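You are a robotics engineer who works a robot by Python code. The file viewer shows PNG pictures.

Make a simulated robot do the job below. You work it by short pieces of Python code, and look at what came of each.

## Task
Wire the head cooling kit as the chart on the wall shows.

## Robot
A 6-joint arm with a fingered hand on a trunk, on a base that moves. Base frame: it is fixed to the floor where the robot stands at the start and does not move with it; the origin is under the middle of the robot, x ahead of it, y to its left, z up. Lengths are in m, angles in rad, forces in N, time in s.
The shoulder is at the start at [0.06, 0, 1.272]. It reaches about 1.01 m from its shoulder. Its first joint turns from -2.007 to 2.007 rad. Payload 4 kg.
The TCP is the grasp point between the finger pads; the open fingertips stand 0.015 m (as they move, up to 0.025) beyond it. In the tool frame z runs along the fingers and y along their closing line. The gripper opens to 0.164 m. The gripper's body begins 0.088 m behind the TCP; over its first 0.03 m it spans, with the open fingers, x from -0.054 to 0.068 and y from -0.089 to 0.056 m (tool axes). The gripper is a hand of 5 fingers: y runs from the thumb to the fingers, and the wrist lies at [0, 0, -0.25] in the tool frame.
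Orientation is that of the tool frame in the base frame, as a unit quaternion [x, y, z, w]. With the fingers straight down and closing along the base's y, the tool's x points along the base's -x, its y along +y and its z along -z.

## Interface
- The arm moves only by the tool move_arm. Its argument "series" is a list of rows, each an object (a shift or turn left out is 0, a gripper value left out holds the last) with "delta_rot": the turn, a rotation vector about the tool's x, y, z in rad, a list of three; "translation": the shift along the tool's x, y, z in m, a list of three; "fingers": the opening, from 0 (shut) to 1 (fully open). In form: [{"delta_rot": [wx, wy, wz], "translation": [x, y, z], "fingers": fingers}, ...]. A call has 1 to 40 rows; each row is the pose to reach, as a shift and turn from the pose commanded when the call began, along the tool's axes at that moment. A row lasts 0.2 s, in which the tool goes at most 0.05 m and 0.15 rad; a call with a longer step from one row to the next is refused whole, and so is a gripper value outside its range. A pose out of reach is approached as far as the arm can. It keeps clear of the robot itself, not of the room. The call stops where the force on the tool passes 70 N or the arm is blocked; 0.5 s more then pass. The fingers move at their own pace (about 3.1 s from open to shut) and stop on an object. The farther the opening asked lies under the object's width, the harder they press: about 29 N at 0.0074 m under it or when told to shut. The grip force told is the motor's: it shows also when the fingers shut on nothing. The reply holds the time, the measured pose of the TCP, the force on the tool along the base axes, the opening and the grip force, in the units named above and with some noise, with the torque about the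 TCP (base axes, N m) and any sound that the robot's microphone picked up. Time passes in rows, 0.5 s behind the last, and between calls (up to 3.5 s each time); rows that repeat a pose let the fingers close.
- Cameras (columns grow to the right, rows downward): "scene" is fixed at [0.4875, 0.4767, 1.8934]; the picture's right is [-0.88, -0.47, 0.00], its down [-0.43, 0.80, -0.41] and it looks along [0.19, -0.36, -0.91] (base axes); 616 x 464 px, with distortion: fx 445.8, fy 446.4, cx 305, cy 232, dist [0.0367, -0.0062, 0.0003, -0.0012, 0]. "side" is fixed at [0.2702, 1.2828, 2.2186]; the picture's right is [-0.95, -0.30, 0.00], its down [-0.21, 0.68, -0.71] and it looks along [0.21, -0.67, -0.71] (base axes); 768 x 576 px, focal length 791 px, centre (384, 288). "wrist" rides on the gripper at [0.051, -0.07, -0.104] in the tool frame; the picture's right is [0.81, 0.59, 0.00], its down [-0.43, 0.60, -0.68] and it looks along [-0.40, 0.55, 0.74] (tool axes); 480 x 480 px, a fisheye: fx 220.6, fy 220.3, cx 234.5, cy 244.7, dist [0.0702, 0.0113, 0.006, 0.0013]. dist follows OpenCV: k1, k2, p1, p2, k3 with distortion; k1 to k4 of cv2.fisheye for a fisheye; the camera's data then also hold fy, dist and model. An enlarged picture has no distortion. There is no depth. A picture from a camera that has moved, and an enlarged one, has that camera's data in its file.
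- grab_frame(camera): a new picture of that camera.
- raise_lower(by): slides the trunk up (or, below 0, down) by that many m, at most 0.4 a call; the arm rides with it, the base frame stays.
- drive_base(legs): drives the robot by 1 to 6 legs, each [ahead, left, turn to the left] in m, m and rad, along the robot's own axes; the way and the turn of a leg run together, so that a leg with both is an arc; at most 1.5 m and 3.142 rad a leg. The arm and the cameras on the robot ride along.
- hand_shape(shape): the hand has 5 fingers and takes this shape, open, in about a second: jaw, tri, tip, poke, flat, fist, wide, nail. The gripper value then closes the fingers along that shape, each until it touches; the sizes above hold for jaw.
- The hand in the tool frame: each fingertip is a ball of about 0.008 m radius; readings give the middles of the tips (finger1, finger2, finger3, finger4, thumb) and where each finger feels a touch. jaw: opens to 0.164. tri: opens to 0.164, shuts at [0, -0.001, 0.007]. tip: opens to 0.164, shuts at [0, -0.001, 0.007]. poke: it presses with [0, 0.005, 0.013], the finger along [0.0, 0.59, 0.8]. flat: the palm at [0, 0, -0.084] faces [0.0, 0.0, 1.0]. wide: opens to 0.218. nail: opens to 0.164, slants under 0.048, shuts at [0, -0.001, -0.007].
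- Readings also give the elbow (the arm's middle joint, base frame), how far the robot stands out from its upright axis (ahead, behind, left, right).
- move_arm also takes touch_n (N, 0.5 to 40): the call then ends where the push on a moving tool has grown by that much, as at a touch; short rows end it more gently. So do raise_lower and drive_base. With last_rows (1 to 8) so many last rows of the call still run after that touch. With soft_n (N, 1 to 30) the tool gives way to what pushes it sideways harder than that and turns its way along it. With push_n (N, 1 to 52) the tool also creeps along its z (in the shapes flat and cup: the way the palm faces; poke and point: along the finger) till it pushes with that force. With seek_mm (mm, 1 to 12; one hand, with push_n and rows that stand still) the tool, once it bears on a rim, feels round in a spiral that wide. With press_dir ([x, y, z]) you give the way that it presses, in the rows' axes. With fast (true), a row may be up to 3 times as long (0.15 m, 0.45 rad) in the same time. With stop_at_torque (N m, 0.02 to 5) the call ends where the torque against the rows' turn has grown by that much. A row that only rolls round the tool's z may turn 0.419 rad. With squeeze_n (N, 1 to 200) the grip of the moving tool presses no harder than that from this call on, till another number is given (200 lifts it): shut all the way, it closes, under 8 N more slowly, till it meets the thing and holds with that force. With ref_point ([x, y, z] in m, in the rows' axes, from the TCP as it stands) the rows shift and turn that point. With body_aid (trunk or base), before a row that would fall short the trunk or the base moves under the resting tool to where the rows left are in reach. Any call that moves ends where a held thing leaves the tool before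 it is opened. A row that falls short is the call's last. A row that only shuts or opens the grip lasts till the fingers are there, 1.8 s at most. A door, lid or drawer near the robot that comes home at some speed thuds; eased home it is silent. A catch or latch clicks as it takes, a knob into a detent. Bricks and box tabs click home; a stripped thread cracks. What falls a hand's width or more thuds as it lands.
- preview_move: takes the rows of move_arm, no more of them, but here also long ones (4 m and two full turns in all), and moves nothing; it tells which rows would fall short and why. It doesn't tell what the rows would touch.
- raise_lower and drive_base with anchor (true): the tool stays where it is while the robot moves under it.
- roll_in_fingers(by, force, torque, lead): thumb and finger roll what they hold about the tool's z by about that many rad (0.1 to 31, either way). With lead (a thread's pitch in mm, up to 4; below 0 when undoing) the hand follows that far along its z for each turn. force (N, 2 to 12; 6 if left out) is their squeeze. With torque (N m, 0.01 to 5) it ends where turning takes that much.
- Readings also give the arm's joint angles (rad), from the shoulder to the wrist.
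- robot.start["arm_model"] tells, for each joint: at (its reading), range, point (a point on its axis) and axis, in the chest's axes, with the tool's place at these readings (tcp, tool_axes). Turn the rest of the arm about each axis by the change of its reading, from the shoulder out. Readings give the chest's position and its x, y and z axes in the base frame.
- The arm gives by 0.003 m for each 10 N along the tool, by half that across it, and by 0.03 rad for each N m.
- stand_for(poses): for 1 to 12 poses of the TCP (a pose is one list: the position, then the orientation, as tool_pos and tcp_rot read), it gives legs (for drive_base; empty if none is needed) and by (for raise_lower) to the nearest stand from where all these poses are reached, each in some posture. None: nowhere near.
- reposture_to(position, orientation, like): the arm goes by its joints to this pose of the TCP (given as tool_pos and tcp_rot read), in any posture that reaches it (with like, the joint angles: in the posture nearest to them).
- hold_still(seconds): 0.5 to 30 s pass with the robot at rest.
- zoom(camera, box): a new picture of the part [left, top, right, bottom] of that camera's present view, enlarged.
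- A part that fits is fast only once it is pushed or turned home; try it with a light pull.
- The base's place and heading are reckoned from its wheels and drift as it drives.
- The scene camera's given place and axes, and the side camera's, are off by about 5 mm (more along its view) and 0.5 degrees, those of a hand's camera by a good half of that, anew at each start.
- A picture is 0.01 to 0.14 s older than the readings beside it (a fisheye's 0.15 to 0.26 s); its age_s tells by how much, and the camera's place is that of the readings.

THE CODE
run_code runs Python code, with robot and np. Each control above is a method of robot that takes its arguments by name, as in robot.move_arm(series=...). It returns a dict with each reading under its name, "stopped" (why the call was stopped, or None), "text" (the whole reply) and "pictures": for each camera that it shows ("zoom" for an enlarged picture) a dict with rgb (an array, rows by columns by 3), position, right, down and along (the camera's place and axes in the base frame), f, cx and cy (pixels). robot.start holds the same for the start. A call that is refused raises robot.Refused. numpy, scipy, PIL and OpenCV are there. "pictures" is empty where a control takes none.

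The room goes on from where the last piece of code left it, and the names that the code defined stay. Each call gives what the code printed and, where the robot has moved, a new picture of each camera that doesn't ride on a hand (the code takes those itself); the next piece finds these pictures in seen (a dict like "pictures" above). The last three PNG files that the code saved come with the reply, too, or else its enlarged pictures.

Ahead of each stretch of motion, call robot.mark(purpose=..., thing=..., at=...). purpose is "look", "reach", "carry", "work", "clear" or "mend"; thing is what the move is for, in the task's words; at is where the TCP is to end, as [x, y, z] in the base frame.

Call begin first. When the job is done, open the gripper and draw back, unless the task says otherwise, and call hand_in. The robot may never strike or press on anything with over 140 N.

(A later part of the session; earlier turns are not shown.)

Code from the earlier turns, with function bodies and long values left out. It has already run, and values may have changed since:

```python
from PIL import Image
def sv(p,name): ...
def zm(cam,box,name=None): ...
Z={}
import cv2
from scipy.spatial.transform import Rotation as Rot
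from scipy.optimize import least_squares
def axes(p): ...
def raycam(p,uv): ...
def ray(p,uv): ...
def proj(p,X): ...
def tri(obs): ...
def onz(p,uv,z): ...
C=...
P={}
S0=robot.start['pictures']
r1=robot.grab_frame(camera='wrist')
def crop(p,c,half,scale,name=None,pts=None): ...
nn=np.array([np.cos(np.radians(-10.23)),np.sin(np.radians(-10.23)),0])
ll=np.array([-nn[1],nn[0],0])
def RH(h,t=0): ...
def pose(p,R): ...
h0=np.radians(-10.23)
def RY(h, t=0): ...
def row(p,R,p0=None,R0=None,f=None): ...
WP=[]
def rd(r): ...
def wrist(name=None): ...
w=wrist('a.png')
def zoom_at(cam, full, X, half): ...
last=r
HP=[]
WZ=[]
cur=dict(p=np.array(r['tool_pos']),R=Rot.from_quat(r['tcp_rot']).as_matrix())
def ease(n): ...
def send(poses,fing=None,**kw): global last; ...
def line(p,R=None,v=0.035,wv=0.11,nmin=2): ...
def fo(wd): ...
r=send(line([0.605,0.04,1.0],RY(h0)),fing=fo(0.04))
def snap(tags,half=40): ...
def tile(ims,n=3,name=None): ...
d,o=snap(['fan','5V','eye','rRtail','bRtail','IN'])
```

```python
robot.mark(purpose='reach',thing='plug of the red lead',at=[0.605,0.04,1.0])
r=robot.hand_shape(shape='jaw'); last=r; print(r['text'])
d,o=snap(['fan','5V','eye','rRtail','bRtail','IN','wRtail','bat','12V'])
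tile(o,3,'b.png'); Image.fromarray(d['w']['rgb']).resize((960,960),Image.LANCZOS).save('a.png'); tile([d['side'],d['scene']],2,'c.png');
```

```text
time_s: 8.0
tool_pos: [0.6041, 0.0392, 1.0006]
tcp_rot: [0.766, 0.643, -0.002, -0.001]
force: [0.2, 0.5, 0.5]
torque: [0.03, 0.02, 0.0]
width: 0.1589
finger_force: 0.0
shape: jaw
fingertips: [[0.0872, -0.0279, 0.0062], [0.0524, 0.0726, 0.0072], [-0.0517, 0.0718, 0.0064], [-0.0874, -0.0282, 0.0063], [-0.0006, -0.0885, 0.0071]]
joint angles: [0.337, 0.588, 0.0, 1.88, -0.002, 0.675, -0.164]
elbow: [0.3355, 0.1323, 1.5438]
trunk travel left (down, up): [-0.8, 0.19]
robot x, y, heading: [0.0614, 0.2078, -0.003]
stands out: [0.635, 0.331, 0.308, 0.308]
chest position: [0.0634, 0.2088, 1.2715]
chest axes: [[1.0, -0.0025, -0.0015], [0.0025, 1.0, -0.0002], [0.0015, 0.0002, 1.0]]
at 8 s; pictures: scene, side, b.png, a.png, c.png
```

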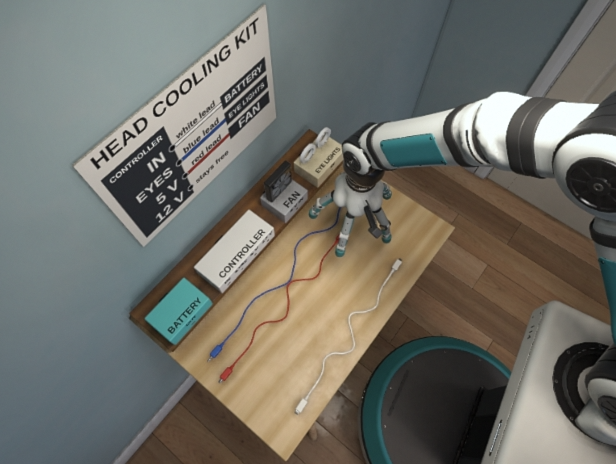

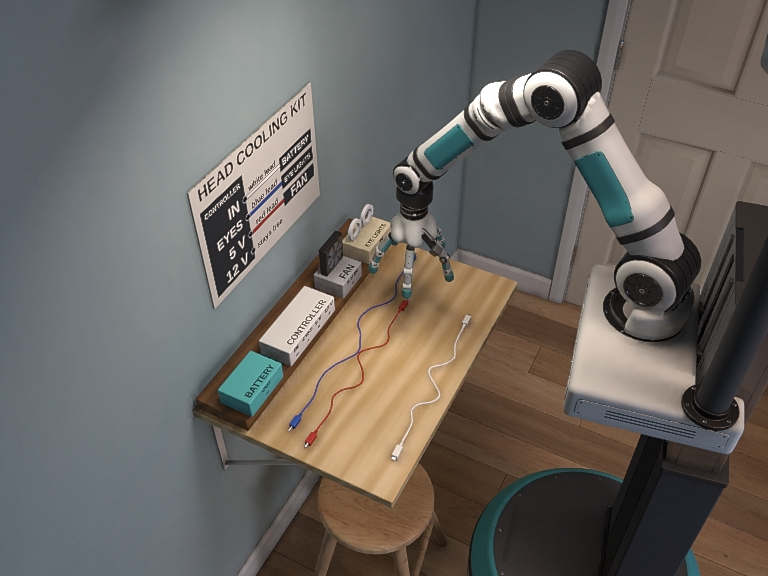

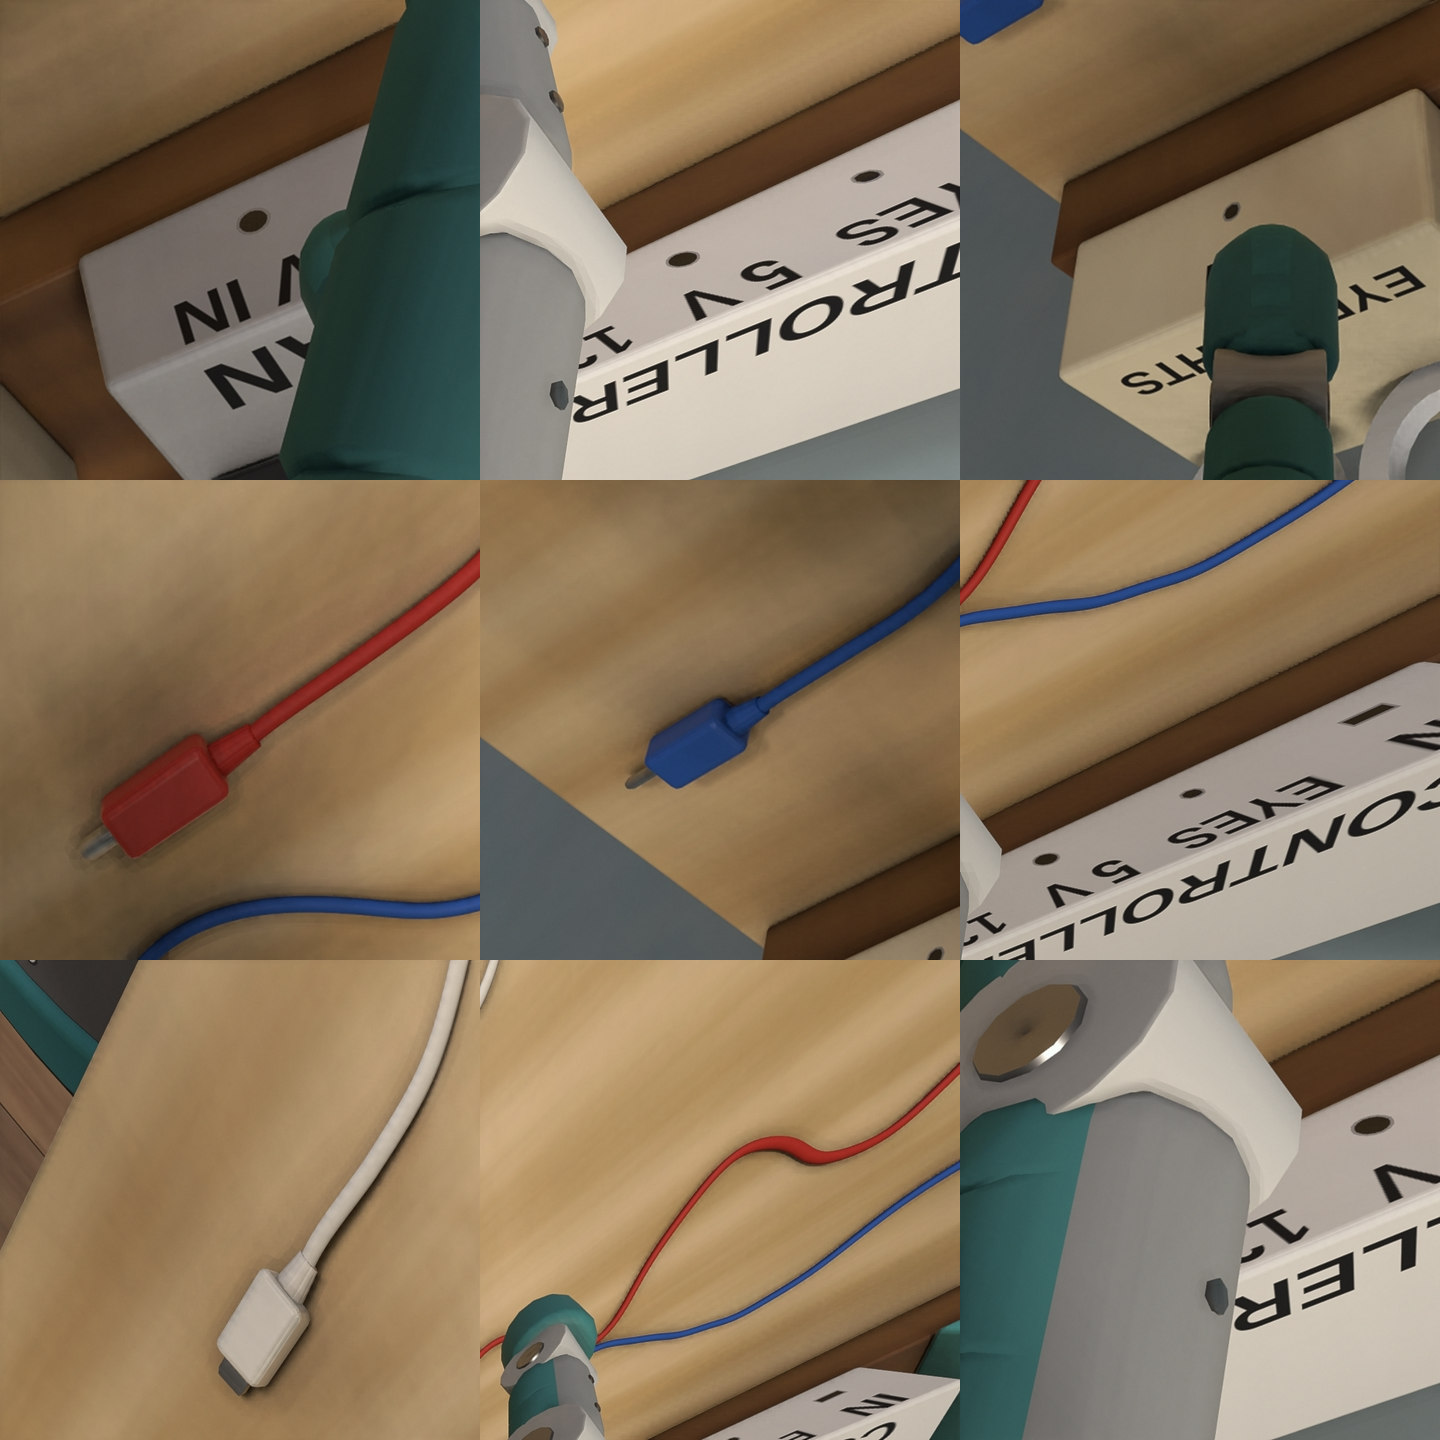

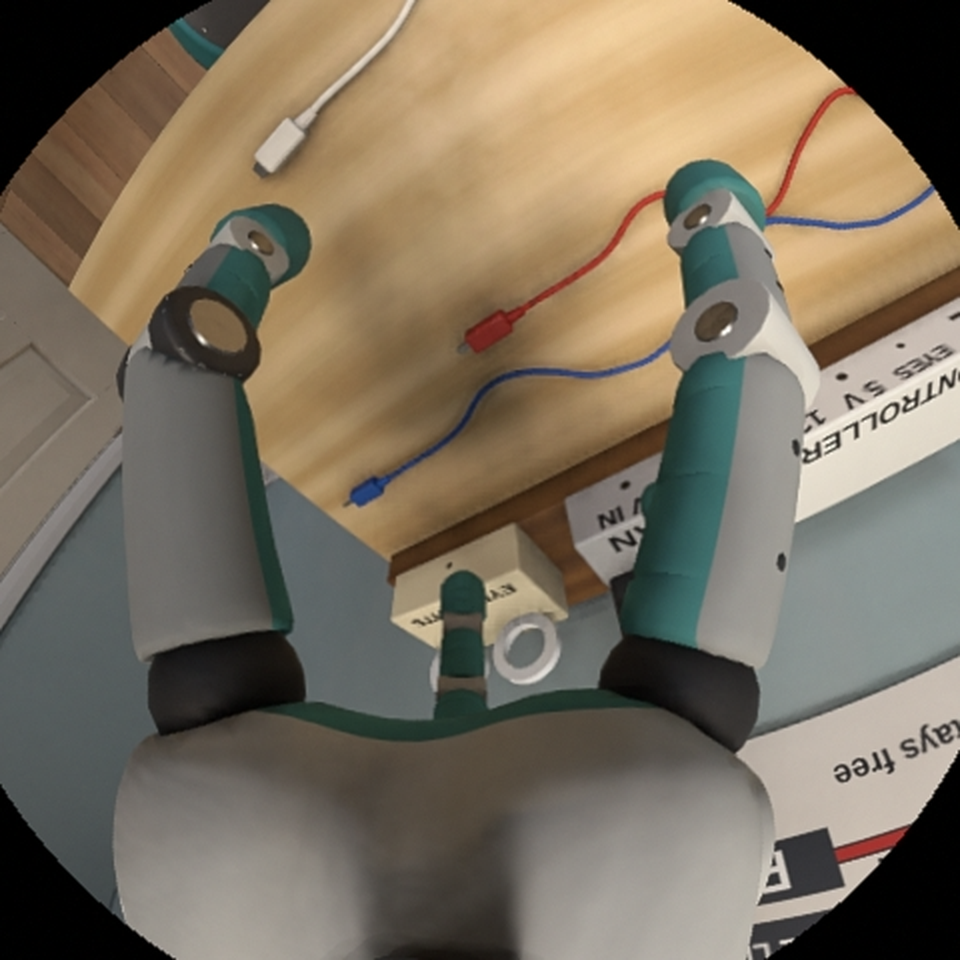

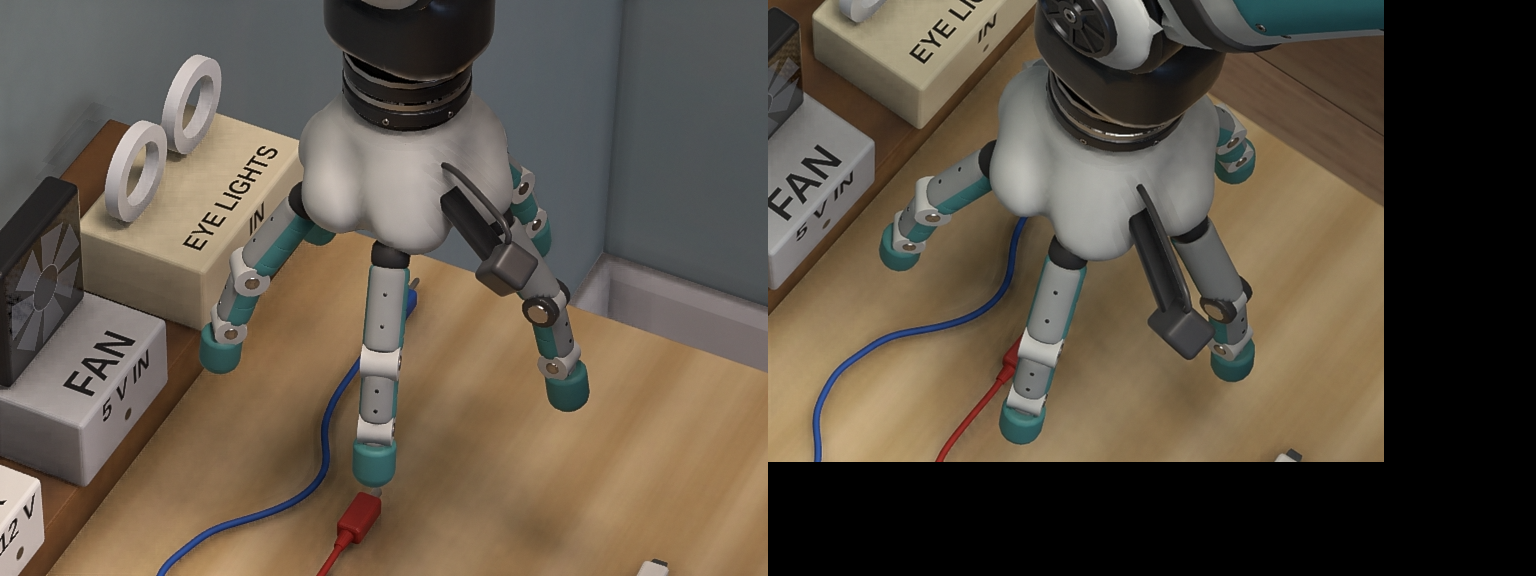

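```python
dd=P['rRtip']-P['rRtail']; hR=np.arctan2(dd[1],dd[0]); u=np.array([np.cos(hR),np.sin(hR),0])
c=P['rRtail']+0.008*u
robot.mark(purpose='reach',thing='plug of the red lead',at=[c[0],c[1],0.915])
r=send(line([c[0],c[1],0.915],RY(hR)),fing=fo(0.048)); print(r['text'])
d,o=snap(['rRtail','rRtip','bRtail','wRtail','eye','fan'])
tile(o,3,'b.png'); Image.fromarray(d['w']['rgb']).resize((960,960),Image.LANCZOS).save('a.png'); tile([d['side'],d['scene']],2,'c.png');
```

```text
time_s: 11.5
tool_pos: [0.6202, 0.0465, 0.9165]
tcp_rot: [0.996, -0.084, -0.002, -0.002]
force: [0.0, -0.4, -0.4]
torque: [0.0, 0.02, 0.0]
width: 0.0491
finger_force: 0.1
shape: jaw
fingertips: [[0.0298, -0.0102, 0.0053], [0.0185, 0.0259, 0.0054], [-0.0195, 0.0254, 0.0059], [-0.0315, -0.0106, 0.0061], [0.0005, -0.0312, 0.0057]]
joint angles: [0.314, 0.794, 0.0, 1.798, 0.007, 0.553, 1.415]
elbow: [0.3846, 0.1214, 1.4913]
joints allow a turn about the tool's z of: [1.571, -4.363]
trunk travel left (down, up): [-0.8, 0.19]
robot x, y, heading: [0.0614, 0.2078, -0.003]
stands out: [0.645, 0.331, 0.308, 0.308]
chest position: [0.0636, 0.2088, 1.2715]
chest axes: [[1.0, -0.0025, -0.0017], [0.0025, 1.0, -0.0002], [0.0017, 0.0002, 1.0]]
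at 11 s; pictures: scene, side, b.png, a.png, c.png
```

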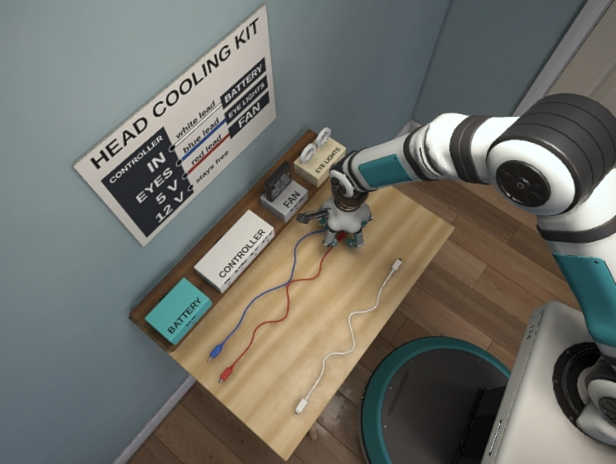

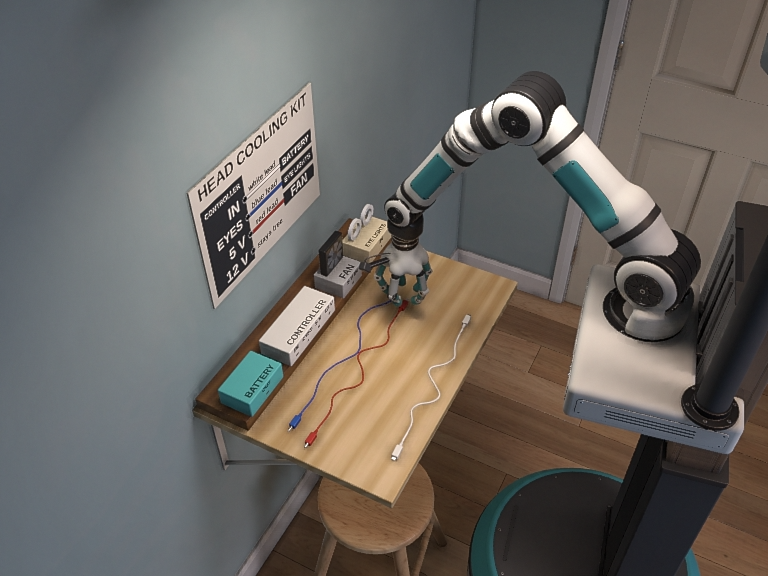

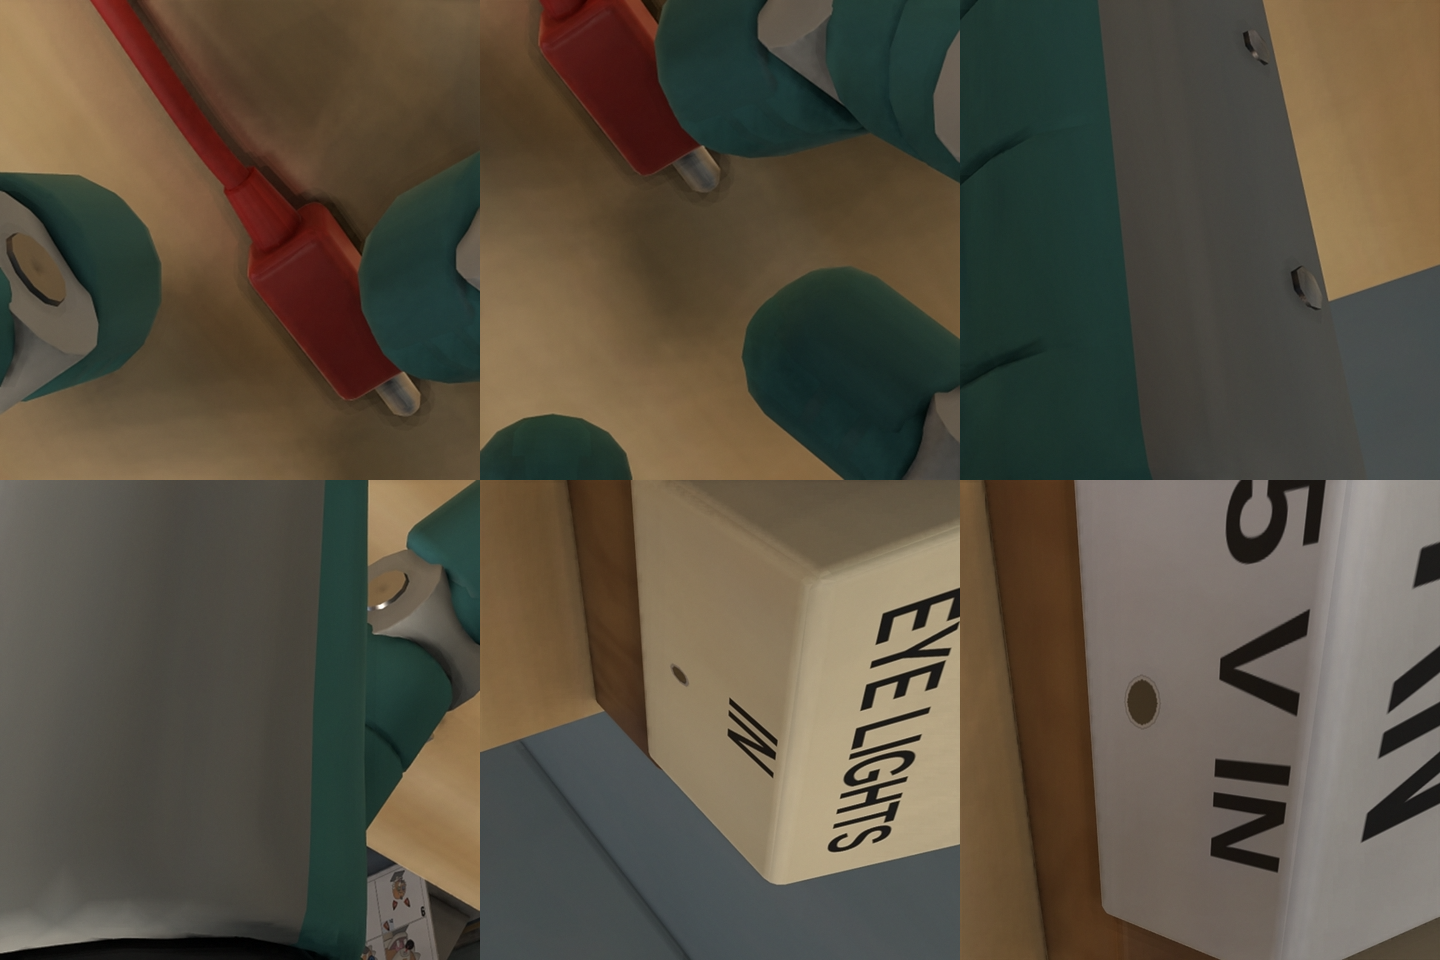

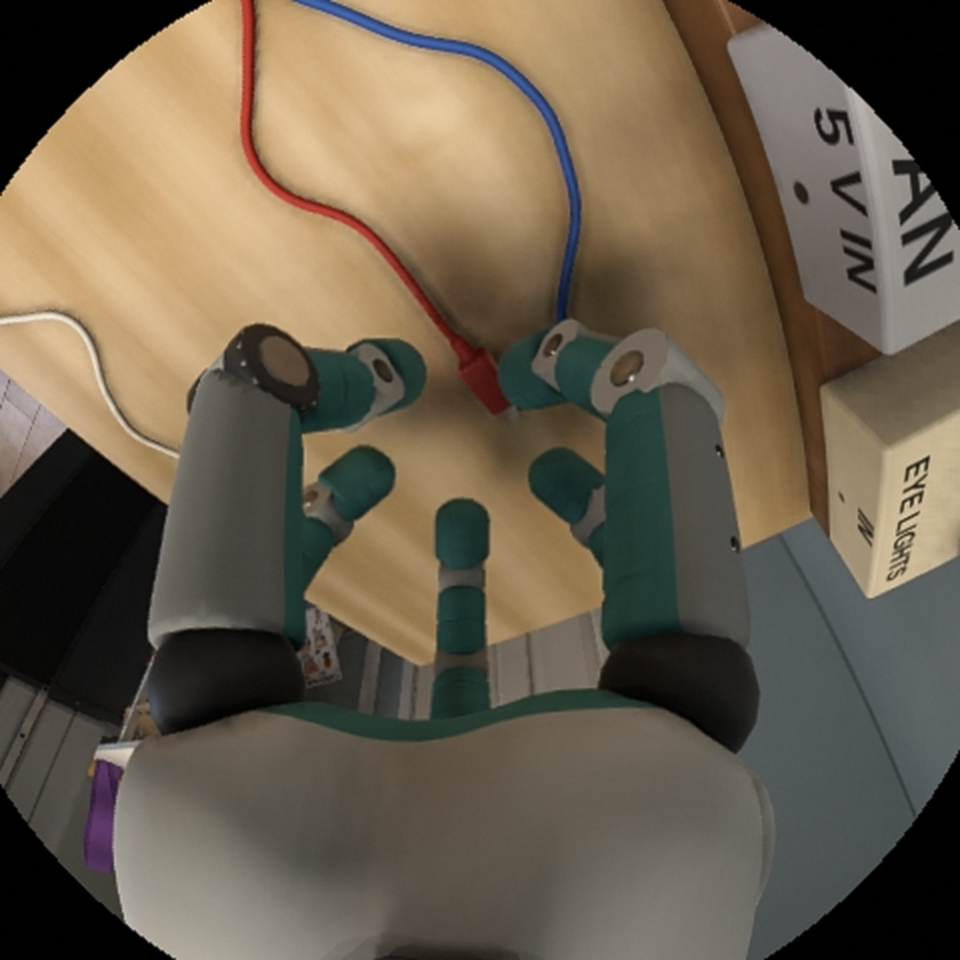

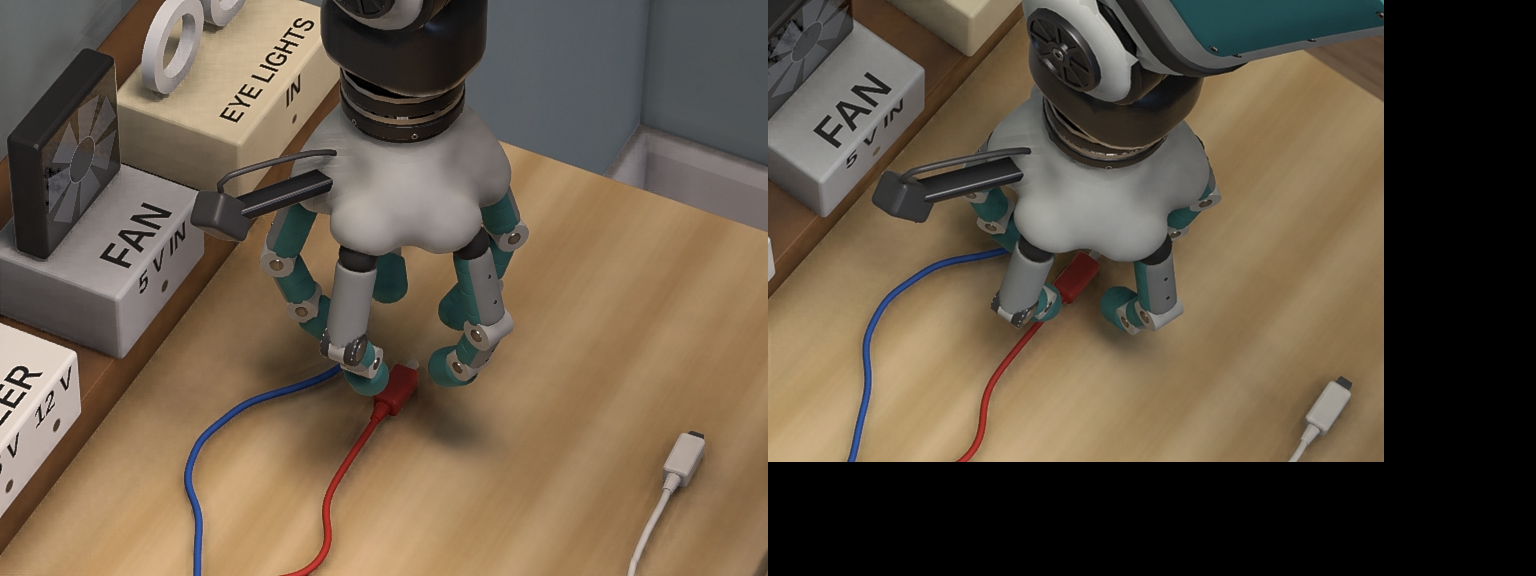

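```python
up=np.array([0,0,1.])
# more enlargements from this pose
w=HP[-1]['w']; ip=len(HP)-1
for X in [P['fan']+[0,0,0.02]+0.02*ll,P['fan']+[0,0,0.029]+0.02*nn,P['eye']+[0,0,0.029]+0.02*nn+0.03*ll]:
    z=zoom_at('wrist',w,X,55); z['pose']=ip; z['tag']='x'; WZ.append(z)
CAL={'scene':np.zeros(6),'side':np.zeros(6),'wrist':np.zeros(6)}
PC={}
def camof(p):
    if np.allclose(p['position'],S0['scene']['position'],atol=1e-3): return 'scene'
    if np.allclose(p['position'],S0['side']['position'],atol=1e-3): return 'side'
    return 'wrist'
def cal(p,CALL=None,PCC=None):
    CALL=CAL if CALL is None else CALL; PCC=PC if PCC is None else PCC
    c=CALL[camof(p)]; A=axes(p); U,_,Vt=np.linalg.svd(A); A=U@Vt
    pos=np.array(p['position'])+A.T@c[:3]
    A2=Rot.from_rotvec(c[3:]).as_matrix().T@A
    if camof(p)=='wrist' and p.get('pose') in PCC:
        e=PCC[p['pose']]; pos=pos+e[:3]; A2=A2@Rot.from_rotvec(e[3:]).as_matrix().T
    q=dict(p); q['position']=pos; q['right'],q['down'],q['along']=A2; return q
def projN(p,X):
    c=(np.asarray(X)-p['position'])@axes(p).T
    if p.get('model')=='fisheye':
        r=np.hypot(c[...,0],c[...,1]); t=np.arctan2(r,c[...,2]); k=p['dist']
        td=t*(1+k[0]*t**2+k[1]*t**4+k[2]*t**6+k[3]*t**8)
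        return np.stack([p['cx']+p['f']*td*c[...,0]/r,p['cy']+p['fy']*td*c[...,1]/r],-1)
    assert p.get('model') is None
    return np.stack([p['cx']+p['f']*c[...,0]/c[...,2],p['cy']+p['f']*c[...,1]/c[...,2]],-1)
def rect(p,X,e1,e2,s1,s2,res=0.0002,gray=True):
    a=np.arange(-round(s1/res),round(s1/res)+1)*res; b=np.arange(-round(s2/res),round(s2/res)+1)*res
    G=X+a[None,:,None]*e1+b[:,None,None]*e2
    uv=projN(p,G).astype(np.float32); H,W=p['rgb'].shape[:2]
    ok=(uv[...,0]>=0)&(uv[...,0]<W-1)&(uv[...,1]>=0)&(uv[...,1]<H-1)&(((G-p['position'])@p['along'])>0)
    im=cv2.remap(p['rgb'],uv[...,0],uv[...,1],cv2.INTER_CUBIC)
    if gray: im=cv2.cvtColor(im,cv2.COLOR_RGB2GRAY).astype(np.float32)
    return im,ok
PICS=[v for k,v in Z.items() if 'hand' not in k and 'stool' not in k]+WZ
def blob(p,X,e1=None,e2=None,s=0.011):
    q=cal(p); e1=-ll if e1 is None else e1; e2=-up if e2 is None else e2
    im,ok=rect(q,X,e1,e2,s,0.009,0.0001)
    if ok.mean()<0.99: return None
    g=cv2.GaussianBlur(im,(0,0),1.5); bg=np.percentile(g,60); 
    m=(g<0.72*bg).astype(np.uint8); n,lab,st,cen=cv2.connectedComponentsWithStats(m)
    best=None
    for i in range(1,n):
        x,y,wd,ht,ar=st[i]
        if x==0 or y==0 or x+wd==im.shape[1] or y+ht==im.shape[0]: continue
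        if 500<ar<4500 and ar>0.6*wd*ht and 20<ht<75:
            d=cen[i]-[(im.shape[1]-1)/2,(im.shape[0]-1)/2]
            if best is None or np.linalg.norm(d)<np.linalg.norm(best[0]): best=(d,wd,ht)
    if best is None: return None
    Y=X+best[0][0]*1e-4*e1+best[0][1]*1e-4*e2
    return projN(q,Y),best[1:],best[0]
OBS=[]
SOCK=['bat','IN','EYES','5V','12V','fan','eye']
for k in SOCK:
    for i,p in enumerate(PICS):
        b=blob(p,P[k])
        if b is not None: print(k,camof(p),p.get('pose'),i,b)
```

```text
bat wrist 0 16 (array([345.8342, 383.3281]), (np.int32(91), np.int32(35)), array([ 55.4723, -61.8879]))
bat wrist 0 17 (array([236.303, 237.598]), (np.int32(92), np.int32(36)), array([ 55.8765, -62.0263]))
IN wrist 0 15 (array([348.7152, 383.4584]), (np.int32(102), np.int32(46)), array([ 35.4268, -62.5264]))
IN wrist 0 16 (array([239.8334, 244.5614]), (np.int32(102), np.int32(44)), array([ 31.7724, -61.4419]))
IN wrist 0 17 (array([131.0775,  99.9021]), (np.int32(102), np.int32(46)), array([ 31.9655, -61.9003]))
IN wrist 1 26 (array([409.1189, 239.2086]), (np.int32(103), np.int32(45)), array([-6.2251, -3.5391]))
IN wrist 2 34 (array([349.1824, 436.015 ]), (np.int32(104), np.int32(45)), array([-10.5912,  13.0871]))
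EYES wrist 0 15 (array([300.3602, 320.166 ]), (np.int32(50), np.int32(50)), array([ 16.3747, -57.6991]))
EYES wrist 0 16 (array([190.6874, 180.2091]), (np.int32(52), np.int32(50)), array([ 13.2846, -56.5237]))
EYES wrist 0 17 (array([82.2705, 35.9644]), (np.int32(51), np.int32(50)), array([ 13.6128, -56.7941]))
EYES wrist 1 22 (array([396.2343, 176.8125]), (np.int32(55), np.int32(52)), array([-19.1535,  -0.2393]))
EYES wrist 1 26 (array([232.8536, 318.1171]), (np.int32(53), np.int32(51)), array([-19.1467,   0.2382]))
EYES wrist 2 28 (array([386.5871, 176.0694]), (np.int32(54), np.int32(52)), array([-22.3873,  15.1423]))
EYES wrist 2 32 (array([231.7608, 313.1649]), (np.int32(54), np.int32(51)), array([-22.4378,  15.3846]))
5V wrist 2 28 (array([202.1403, 258.9524]), (np.int32(74), np.int32(72)), array([-31.5149,  17.7304]))
5V wrist 2 32 (array([ 85.4781, 378.8992]), (np.int32(74), np.int32(71)), array([-31.3773,  17.9916]))
5V wrist 2 35 (array([411.6416, 164.8935]), (np.int32(74), np.int32(72)), array([-31.3243,  17.4145]))
fan side None 2 (array([257.7103, 435.0259]), (np.int32(67), np.int32(66)), array([45.4693, 47.3245]))
fan wrist 0 14 (array([268.8689, 276.9282]), (np.int32(66), np.int32(66)), array([-53.8311, -53.7602]))
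fan wrist 1 21 (array([253.4098, 230.7202]), (np.int32(68), np.int32(67)), array([-67.4708,  -2.2449]))
fan wrist 2 27 (array([252.7095, 220.7695]), (np.int32(69), np.int32(67)), array([-68.1454,  13.2709]))
eye side None 2 (array([428.0459, 215.7096]), (np.int32(52), np.int32(51)), array([26.7218, 22.7653]))
eye side None 4 (array([68.0448, 35.7124]), (np.int32(52), np.int32(51)), array([26.7116, 22.7728]))
eye scene None 11 (array([464.4495, 176.1892]), (np.int32(51), np.int32(47)), array([-35.3624, -51.2827]))
at 11 s; pictures: 089_zoom.png, 090_zoom.png, 091_zoom.png
```

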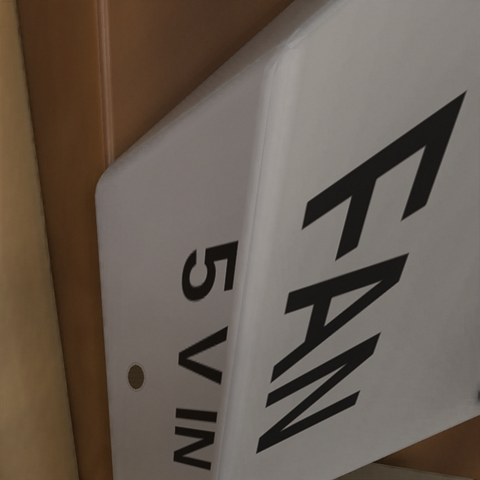

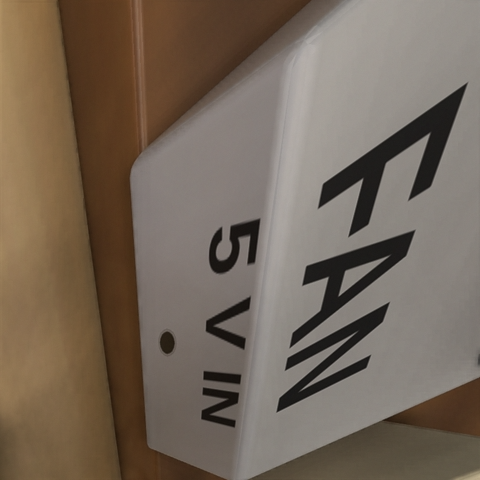

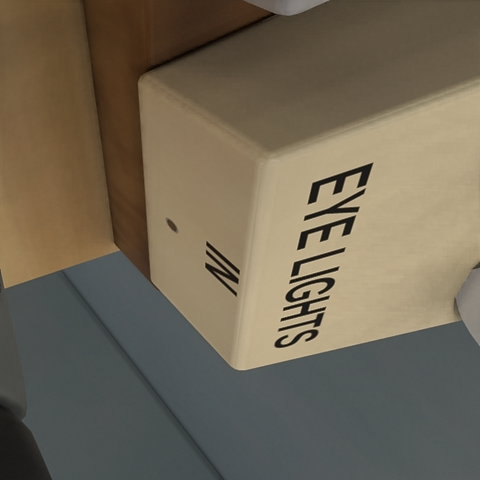

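```python
for i,h in enumerate(HP): print('full',i,h['w']['position'],h['w']['along'],h['w']['right'],h['w']['age_s'])
for z in WZ: print(z['pose'],z['tag'],z['position'],z['along'],z['right'],z['age_s'],z['f'],z['cx'],z['cy'])
r=robot.grab_frame(camera='wrist'); print(r['text'],r['taken']); print(r['pictures']['wrist']['position'],r['pictures']['wrist']['along'])
```

```text
full 0 [ 0.4982 -0.0372  1.3293] [ 0.3982  0.546  -0.7371] [-0.8071  0.5905  0.0013] 0.194
full 1 [0.5444 0.1008 1.1031] [ 0.4689 -0.4861 -0.7375] [ 0.7185  0.6955 -0.0016] 0.199
full 2 [0.5443 0.1007 1.103 ] [ 0.4687 -0.486  -0.7377] [ 0.7184  0.6956 -0.0018] 0.201
full 3 [0.6823 0.1062 1.0186] [-0.4847 -0.4711 -0.737 ] [ 0.6996 -0.7145 -0.0034] 0.191
0 fan [ 0.4982 -0.0372  1.3293] [ 0.3982  0.546  -0.7371] [-0.8071  0.5905  0.0013] 0.194 1097.0 647.9 606.7
0 5V [ 0.4982 -0.0372  1.3293] [ 0.3982  0.546  -0.7371] [-0.8071  0.5905  0.0013] 0.194 1264.4 453.8 329.1
0 IN [ 0.4982 -0.0372  1.3293] [ 0.3982  0.546  -0.7371] [-0.8071  0.5905  0.0013] 0.194 1284.6 346.2 189.0
0 bat [ 0.4982 -0.0372  1.3293] [ 0.3982  0.546  -0.7371] [-0.8071  0.5905  0.0013] 0.194 1275.3 236.7 44.7
0 rRtail [ 0.4982 -0.0372  1.3293] [ 0.3982  0.546  -0.7371] [-0.8071  0.5905  0.0013] 0.194 1083.6 361.0 764.4
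0 wRtail [ 0.4982 -0.0372  1.3293] [ 0.3982  0.546  -0.7371] [-0.8071  0.5905  0.0013] 0.194 881.1 32.5 892.0
0 bRtail [ 0.4982 -0.0372  1.3293] [ 0.3982  0.546  -0.7371] [-0.8071  0.5905  0.0013] 0.194 762.1 601.7 881.4
1 fan [0.5444 0.1008 1.1031] [ 0.4689 -0.4861 -0.7375] [ 0.7185  0.6955 -0.0016] 0.199 1183.4 -180.9 238.2
1 5V [0.5444 0.1008 1.1031] [ 0.4689 -0.4861 -0.7375] [ 0.7185  0.6955 -0.0016] 0.199 653.2 -482.7 467.6
1 eye [0.5444 0.1008 1.1031] [ 0.4689 -0.4861 -0.7375] [ 0.7185  0.6955 -0.0016] 0.199 1251.9 327.6 -7.7
1 rRtail [0.5444 0.1008 1.1031] [ 0.4689 -0.4861 -0.7375] [ 0.7185  0.6955 -0.0016] 0.199 1109.3 111.6 728.5
1 bRtail [0.5444 0.1008 1.1031] [ 0.4689 -0.4861 -0.7375] [ 0.7185  0.6955 -0.0016] 0.199 1253.7 511.0 256.4
1 IN [0.5444 0.1008 1.1031] [ 0.4689 -0.4861 -0.7375] [ 0.7185  0.6955 -0.0016] 0.199 512.7 -456.9 546.4
2 fan [0.5443 0.1007 1.103 ] [ 0.4687 -0.486  -0.7377] [ 0.7184  0.6956 -0.0018] 0.201 1183.4 -180.9 232.1
2 5V [0.5443 0.1007 1.103 ] [ 0.4687 -0.486  -0.7377] [ 0.7184  0.6956 -0.0018] 0.201 648.8 -483.7 466.8
2 eye [0.5443 0.1007 1.103 ] [ 0.4687 -0.486  -0.7377] [ 0.7184  0.6956 -0.0018] 0.201 1251.9 327.6 -7.7
2 rRtail [0.5443 0.1007 1.103 ] [ 0.4687 -0.486  -0.7377] [ 0.7184  0.6956 -0.0018] 0.201 1109.3 111.6 728.5
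2 bRtail [0.5443 0.1007 1.103 ] [ 0.4687 -0.486  -0.7377] [ 0.7184  0.6956 -0.0018] 0.201 1253.7 511.0 256.4
2 IN [0.5443 0.1007 1.103 ] [ 0.4687 -0.486  -0.7377] [ 0.7184  0.6956 -0.0018] 0.201 514.4 -458.2 543.7
2 wRtail [0.5443 0.1007 1.103 ] [ 0.4687 -0.486  -0.7377] [ 0.7184  0.6956 -0.0018] 0.201 568.9 567.0 929.3
2 bat [0.5443 0.1007 1.103 ] [ 0.4687 -0.486  -0.7377] [ 0.7184  0.6956 -0.0018] 0.201 282.8 -126.7 606.3
2 12V [0.5443 0.1007 1.103 ] [ 0.4687 -0.486  -0.7377] [ 0.7184  0.6956 -0.0018] 0.201 816.9 -451.9 426.5
3 rRtail [0.6823 0.1062 1.0186] [-0.4847 -0.4711 -0.737 ] [ 0.6996 -0.7145 -0.0034] 0.191 1209.2 278.8 604.9
3 rRtip [0.6823 0.1062 1.0186] [-0.4847 -0.4711 -0.737 ] [ 0.6996 -0.7145 -0.0034] 0.191 1268.1 91.1 389.9
3 bRtail [0.6823 0.1062 1.0186] [-0.4847 -0.4711 -0.737 ] [ 0.6996 -0.7145 -0.0034] 0.191 1031.8 -345.0 144.5
3 wRtail [0.6823 0.1062 1.0186] [-0.4847 -0.4711 -0.737 ] [ 0.6996 -0.7145 -0.0034] 0.191 1057.7 781.1 87.7
3 eye [0.6823 0.1062 1.0186] [-0.4847 -0.4711 -0.737 ] [ 0.6996 -0.7145 -0.0034] 0.191 704.6 -529.8 179.5
3 fan [0.6823 0.1062 1.0186] [-0.4847 -0.4711 -0.737 ] [ 0.6996 -0.7145 -0.0034] 0.191 557.5 -386.0 729.9
3 x [0.6823 0.1062 1.0186] [-0.4847 -0.4711 -0.737 ] [ 0.6996 -0.7145 -0.0034] 0.191 305.6 -175.7 655.3
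3 x [0.6823 0.1062 1.0186] [-0.4847 -0.4711 -0.737 ] [ 0.6996 -0.7145 -0.0034] 0.191 277.9 -116.1 595.7
3 x [0.6823 0.1062 1.0186] [-0.4847 -0.4711 -0.737 ] [ 0.6996 -0.7145 -0.0034] 0.191 487.0 -332.3 214.6
taken 
[0.6823 0.1062 1.0186] [-0.4847 -0.4711 -0.737 ]
at 11 s; pictures: none, as the robot has not moved
```

```python
old=[z for z in WZ if z['pose']==3 and z['tag']=='fan'][0]
r=robot.hold_still(seconds=0.5); last=r; print(r['tool_pos'],r['tcp_rot'],r['force'],r['fingertips'],r['time_s'])
d,o=snap(['rRtail','rRtip','eye','fan'])
w=d['w']; ip=len(HP)-1
for X in [P['fan']+[0,0,0.02]+0.02*ll,P['fan']+[0,0,0.029]+0.02*nn,P['eye']+[0,0,0.029]+0.02*nn+0.03*ll]:
    z=zoom_at('wrist',w,X,55); z['pose']=ip; z['tag']='x'; WZ.append(z)
def blob(p,X,e1=None,e2=None,s=0.02,s2=0.012):
    q=cal(p); e1=-ll if e1 is None else e1; e2=-up if e2 is None else e2
    im,ok=rect(q,X,e1,e2,s,s2,0.0001)
    if ok.mean()<0.5: return None
    g=cv2.GaussianBlur(im,(0,0),1.5); bg=np.percentile(g[ok],70)
    m=((g<0.75*bg)|~ok).astype(np.uint8); n,lab,st,cen=cv2.connectedComponentsWithStats(m)
    best=None
    for i in range(1,n):
        x,y,wd,ht,ar=st[i]
        if x==0 or y==0 or x+wd==im.shape[1] or y+ht==im.shape[0]: continue
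        if 900<ar<5000 and ar>0.65*wd*ht and 25<ht<85 and 35<wd<115:
            d=cen[i]-[(im.shape[1]-1)/2,(im.shape[0]-1)/2]
            if best is None or np.linalg.norm(d)<np.linalg.norm(best[0]): best=(d,int(wd),int(ht))
    if best is None: return None
    Y=X+best[0][0]*1e-4*e1+best[0][1]*1e-4*e2
    return projN(q,Y),best[1:],best[0]
print(blob(old,P['fan']),blob(o[3],P['fan']),w['position'],w['along'])
tile(o,2,'a.png');
```

```text
[0.62, 0.0464, 0.9164] [0.996, -0.084, -0.002, -0.002] [0.8, 0.8, 1.0] [[0.0298, -0.0102, 0.0053], [0.0185, 0.0259, 0.0054], [-0.0195, 0.0254, 0.0059], [-0.0315, -0.0106, 0.0061], [0.0005, -0.0312, 0.0057]] 12.0
(array([181.4924, 222.2789]), (67, 65), array([-92.1964,  19.8445])) (array([184.984 , 220.9742]), (67, 65), array([-94.6134,   5.5784])) [0.682  0.1061 1.0185] [-0.484  -0.4717 -0.7371]
at 12 s; pictures: scene, side, a.png
```

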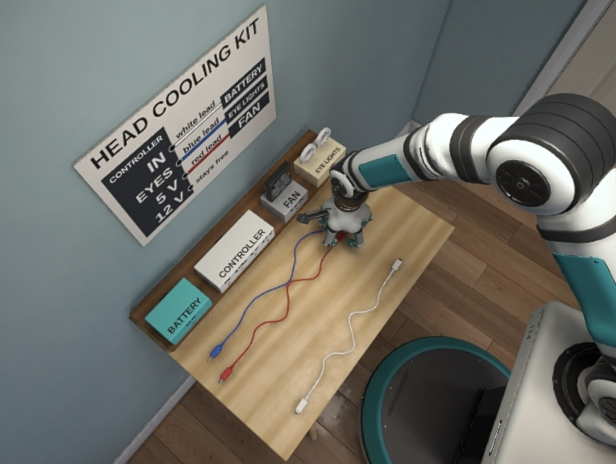

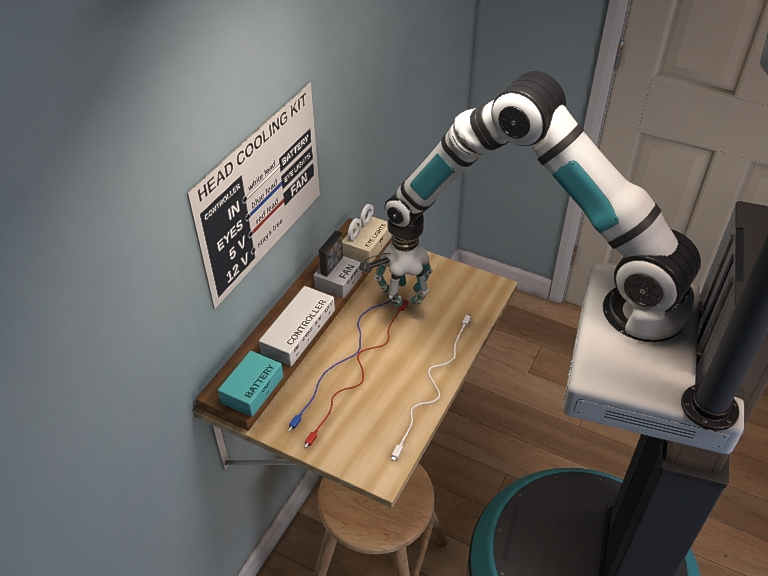

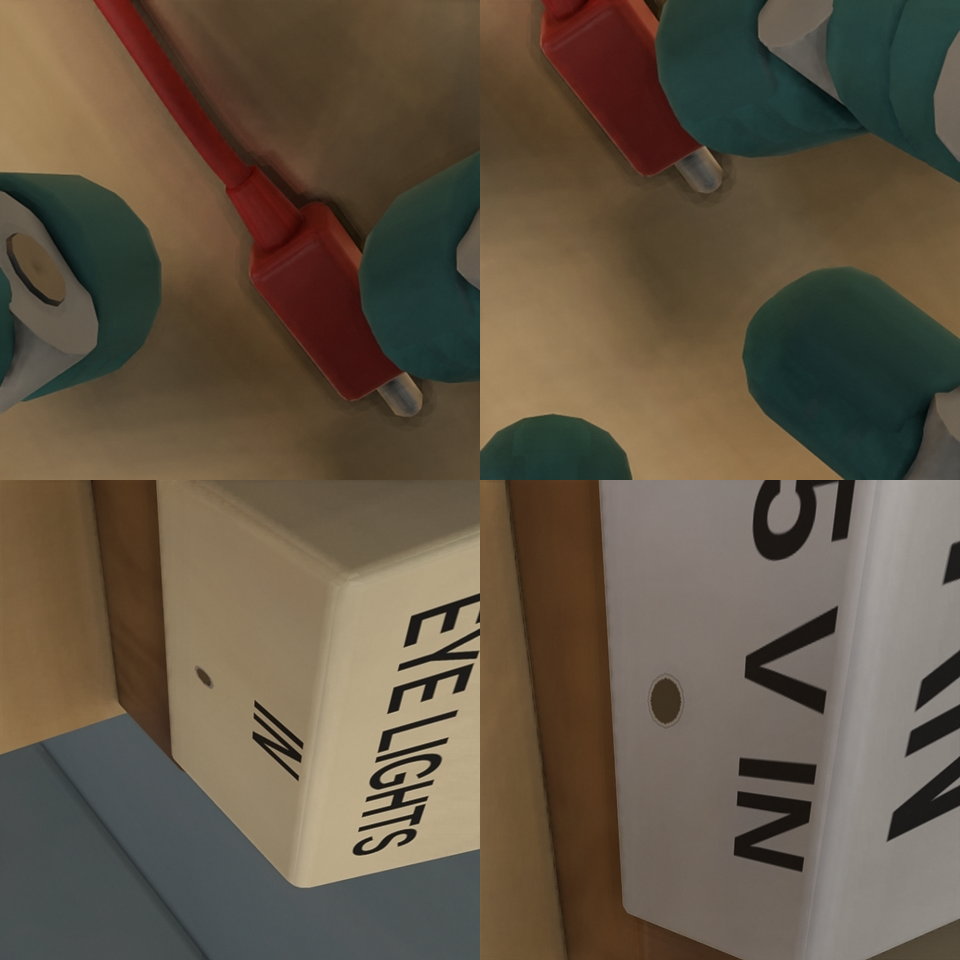

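```python
BAD={1,3}
def pics(): return [v for k,v in Z.items() if 'hand' not in k and 'stool' not in k]+[z for z in WZ if z['pose'] not in BAD]
PT={k:P[k].copy() for k in SOCK}
OBS=[]  # (name, pic, uv, sigma_px)
def dist(p,X): return np.linalg.norm(np.array(X)-p['position'])
def sockobs():
    out=[]
    for k in SOCK:
        got={}
        for p in pics():
            b=blob(p,PT[k])
            if b is not None:
                key=(camof(p),p.get('pose'))
                if key not in got or p['f']>got[key][0]['f']: got[key]=(p,b)
        for key,(p,b) in got.items(): out.append((k,p,b[0],0.6))
    return out
MAN=[]
for k in ['bLtail','rLtail','bRtail','rRtail','wLtail','wRtail','tabRF','batTBL','conTBL']:
    PT[k]=P[k].copy()
    for a,uv in C[k]: MAN.append((k,Z[a],np.array(uv,float),1.5))
def wz(pose,tag): return [z for z in WZ if z['pose']==pose and z['tag']==tag][0]
MAN+=[('rRtail',wz(0,'rRtail'),np.array([724-480,754-480.]),1.5),('wRtail',wz(0,'wRtail'),np.array([1167-960,772-480.]),1.5),
      ('rRtail',wz(2,'rRtail'),np.array([255,734-480.]),2),('bRtail',wz(2,'bRtail'),np.array([764-480,705-480.]),1.5),
      ('wRtail',wz(2,'wRtail'),np.array([308,1260-960.]),2),('rRtail',wz(4,'rRtail'),np.array([241,179.]),3),
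      ('bLtail',wz(0,'bat'),np.array([347,607-480.]),1.5),('rLtail',wz(0,'bat'),np.array([451,603-480.]),1.5)]
def bundle(OBS,verbose=True):
    names=sorted({o[0] for o in OBS}); poses=sorted({o[1]['pose'] for o in OBS if camof(o[1])=='wrist'})
    cams=['scene','side','wrist']
    x0=np.concatenate([CAL[c] for c in cams]+[PC.get(i,np.zeros(6)) for i in poses]+[PT[n] for n in names])
    sg={'scene':[.008,.008,.012,.01,.01,.01],'side':[.008,.008,.012,.01,.01,.01],'wrist':[.0025,.0025,.004,.005,.005,.005]}
    def un(x):
        C_={c:x[6*i:6*i+6] for i,c in enumerate(cams)}; o=18
        P_={p:x[o+6*i:o+6*i+6] for i,p in enumerate(poses)}; o+=6*len(poses)
        return C_,P_,{n:x[o+3*i:o+3*i+3] for i,n in enumerate(names)}
    groups={}
    for j,o in enumerate(OBS): groups.setdefault(id(o[1]),[]).append(j)
    def res(x):
        C_,P_,X=un(x); out=np.zeros((len(OBS),2))
        for js in groups.values():
            q=cal(OBS[js[0]][1],C_,P_)
            out[js]=(projN(q,np.array([X[OBS[j][0]] for j in js]))-np.array([OBS[j][2] for j in js]))/np.array([OBS[j][3] for j in js])[:,None]
        pr=[C_[c]/sg[c] for c in cams]+[P_[p]/(np.array([.0003]*3+[.001]*3)*(3 if p==0 else 1)) for p in poses]
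        return np.concatenate([out.ravel()]+pr)
    s=least_squares(res,x0,x_scale=0.001,loss='soft_l1',f_scale=2)
    C_,P_,X=un(s.x); CAL.update(C_); PC.update(P_); PT.update(X)
    rr=res(s.x)[:2*len(OBS)].reshape(-1,2)
    if verbose:
        print('rms',np.sqrt((rr**2).mean()),len(OBS))
        for c in cams: print(c,CAL[c])
        for p in poses: print(p,PC[p])
        for o,e in zip(OBS,rr):
            if np.linalg.norm(e)>2.5: print('big',o[0],camof(o[1]),o[1].get('pose'),e*o[3])
    return s
so=sockobs(); print([(o[0],camof(o[1]),o[1].get('pose')) for o in so])
s=bundle(so+MAN)
so=sockobs(); s=bundle(so+MAN)
for k,v in PT.items(): print(k,v)
```

```text
[('bat', 'side', None), ('bat', 'wrist', 0), ('IN', 'side', None), ('IN', 'wrist', 0), ('IN', 'wrist', 2), ('EYES', 'side', None), ('EYES', 'wrist', 0), ('EYES', 'wrist', 2), ('5V', 'side', None), ('5V', 'wrist', 0), ('5V', 'wrist', 2), ('12V', 'side', None), ('12V', 'wrist', 0), ('fan', 'side', None), ('fan', 'scene', None), ('fan', 'wrist', 0), ('fan', 'wrist', 2), ('fan', 'wrist', 4), ('eye', 'side', None), ('eye', 'scene', None), ('eye', 'wrist', 2), ('eye', 'wrist', 4)]
rms 0.26113849984850945 48
scene [ 0.0009  0.0052  0.0075  0.0002 -0.005  -0.0057]
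side [-0.0043  0.0058 -0.0003 -0.     -0.0025  0.0079]
wrist [ 0.0017  0.0007 -0.0013 -0.0004 -0.0016 -0.003 ]
0 [-0.0003 -0.0002 -0.0002 -0.0002  0.0023  0.0001]
2 [ 0.0001 -0.      0.0001 -0.0003 -0.0003  0.0001]
4 [-0.      0.     -0.0001  0.0004  0.0001 -0.    ]
rms 0.2563723860214861 53
scene [ 0.001   0.0057  0.0073  0.0007 -0.005  -0.0053]
side [-0.0036  0.0056 -0.0001 -0.0001 -0.0029  0.0084]
wrist [ 0.0017  0.0007 -0.0013 -0.0005 -0.0018 -0.0027]
0 [-0.0003 -0.0002 -0.0002 -0.0002  0.0023  0.0001]
2 [ 0.0001 -0.      0.0001 -0.0003 -0.0003  0.    ]
4 [-0.      0.     -0.0001  0.0004  0.0001 -0.    ]
bat [0.8138 0.3979 0.8955]
IN [0.7931 0.2837 0.8956]
EYES [0.785  0.2384 0.8956]
5V [0.7768 0.1931 0.8955]
12V [0.7686 0.1479 0.8956]
fan [0.7489 0.0384 0.8954]
eye [ 0.723  -0.1043  0.8956]
bLtail [0.7414 0.3996 0.8538]
rLtail [0.695  0.43   0.8536]
bRtail [ 0.6528 -0.0969  0.8552]
rRtail [0.6283 0.06   0.854 ]
wLtail [0.5187 0.408  0.8544]
wRtail [0.4731 0.0648 0.8551]
tabRF [ 0.3798 -0.1276  0.845 ]
batTBL [0.9018 0.4418 0.9235]
conTBL [0.8748 0.2943 0.9248]
at 12 s; pictures: none, as the robot has not moved
```

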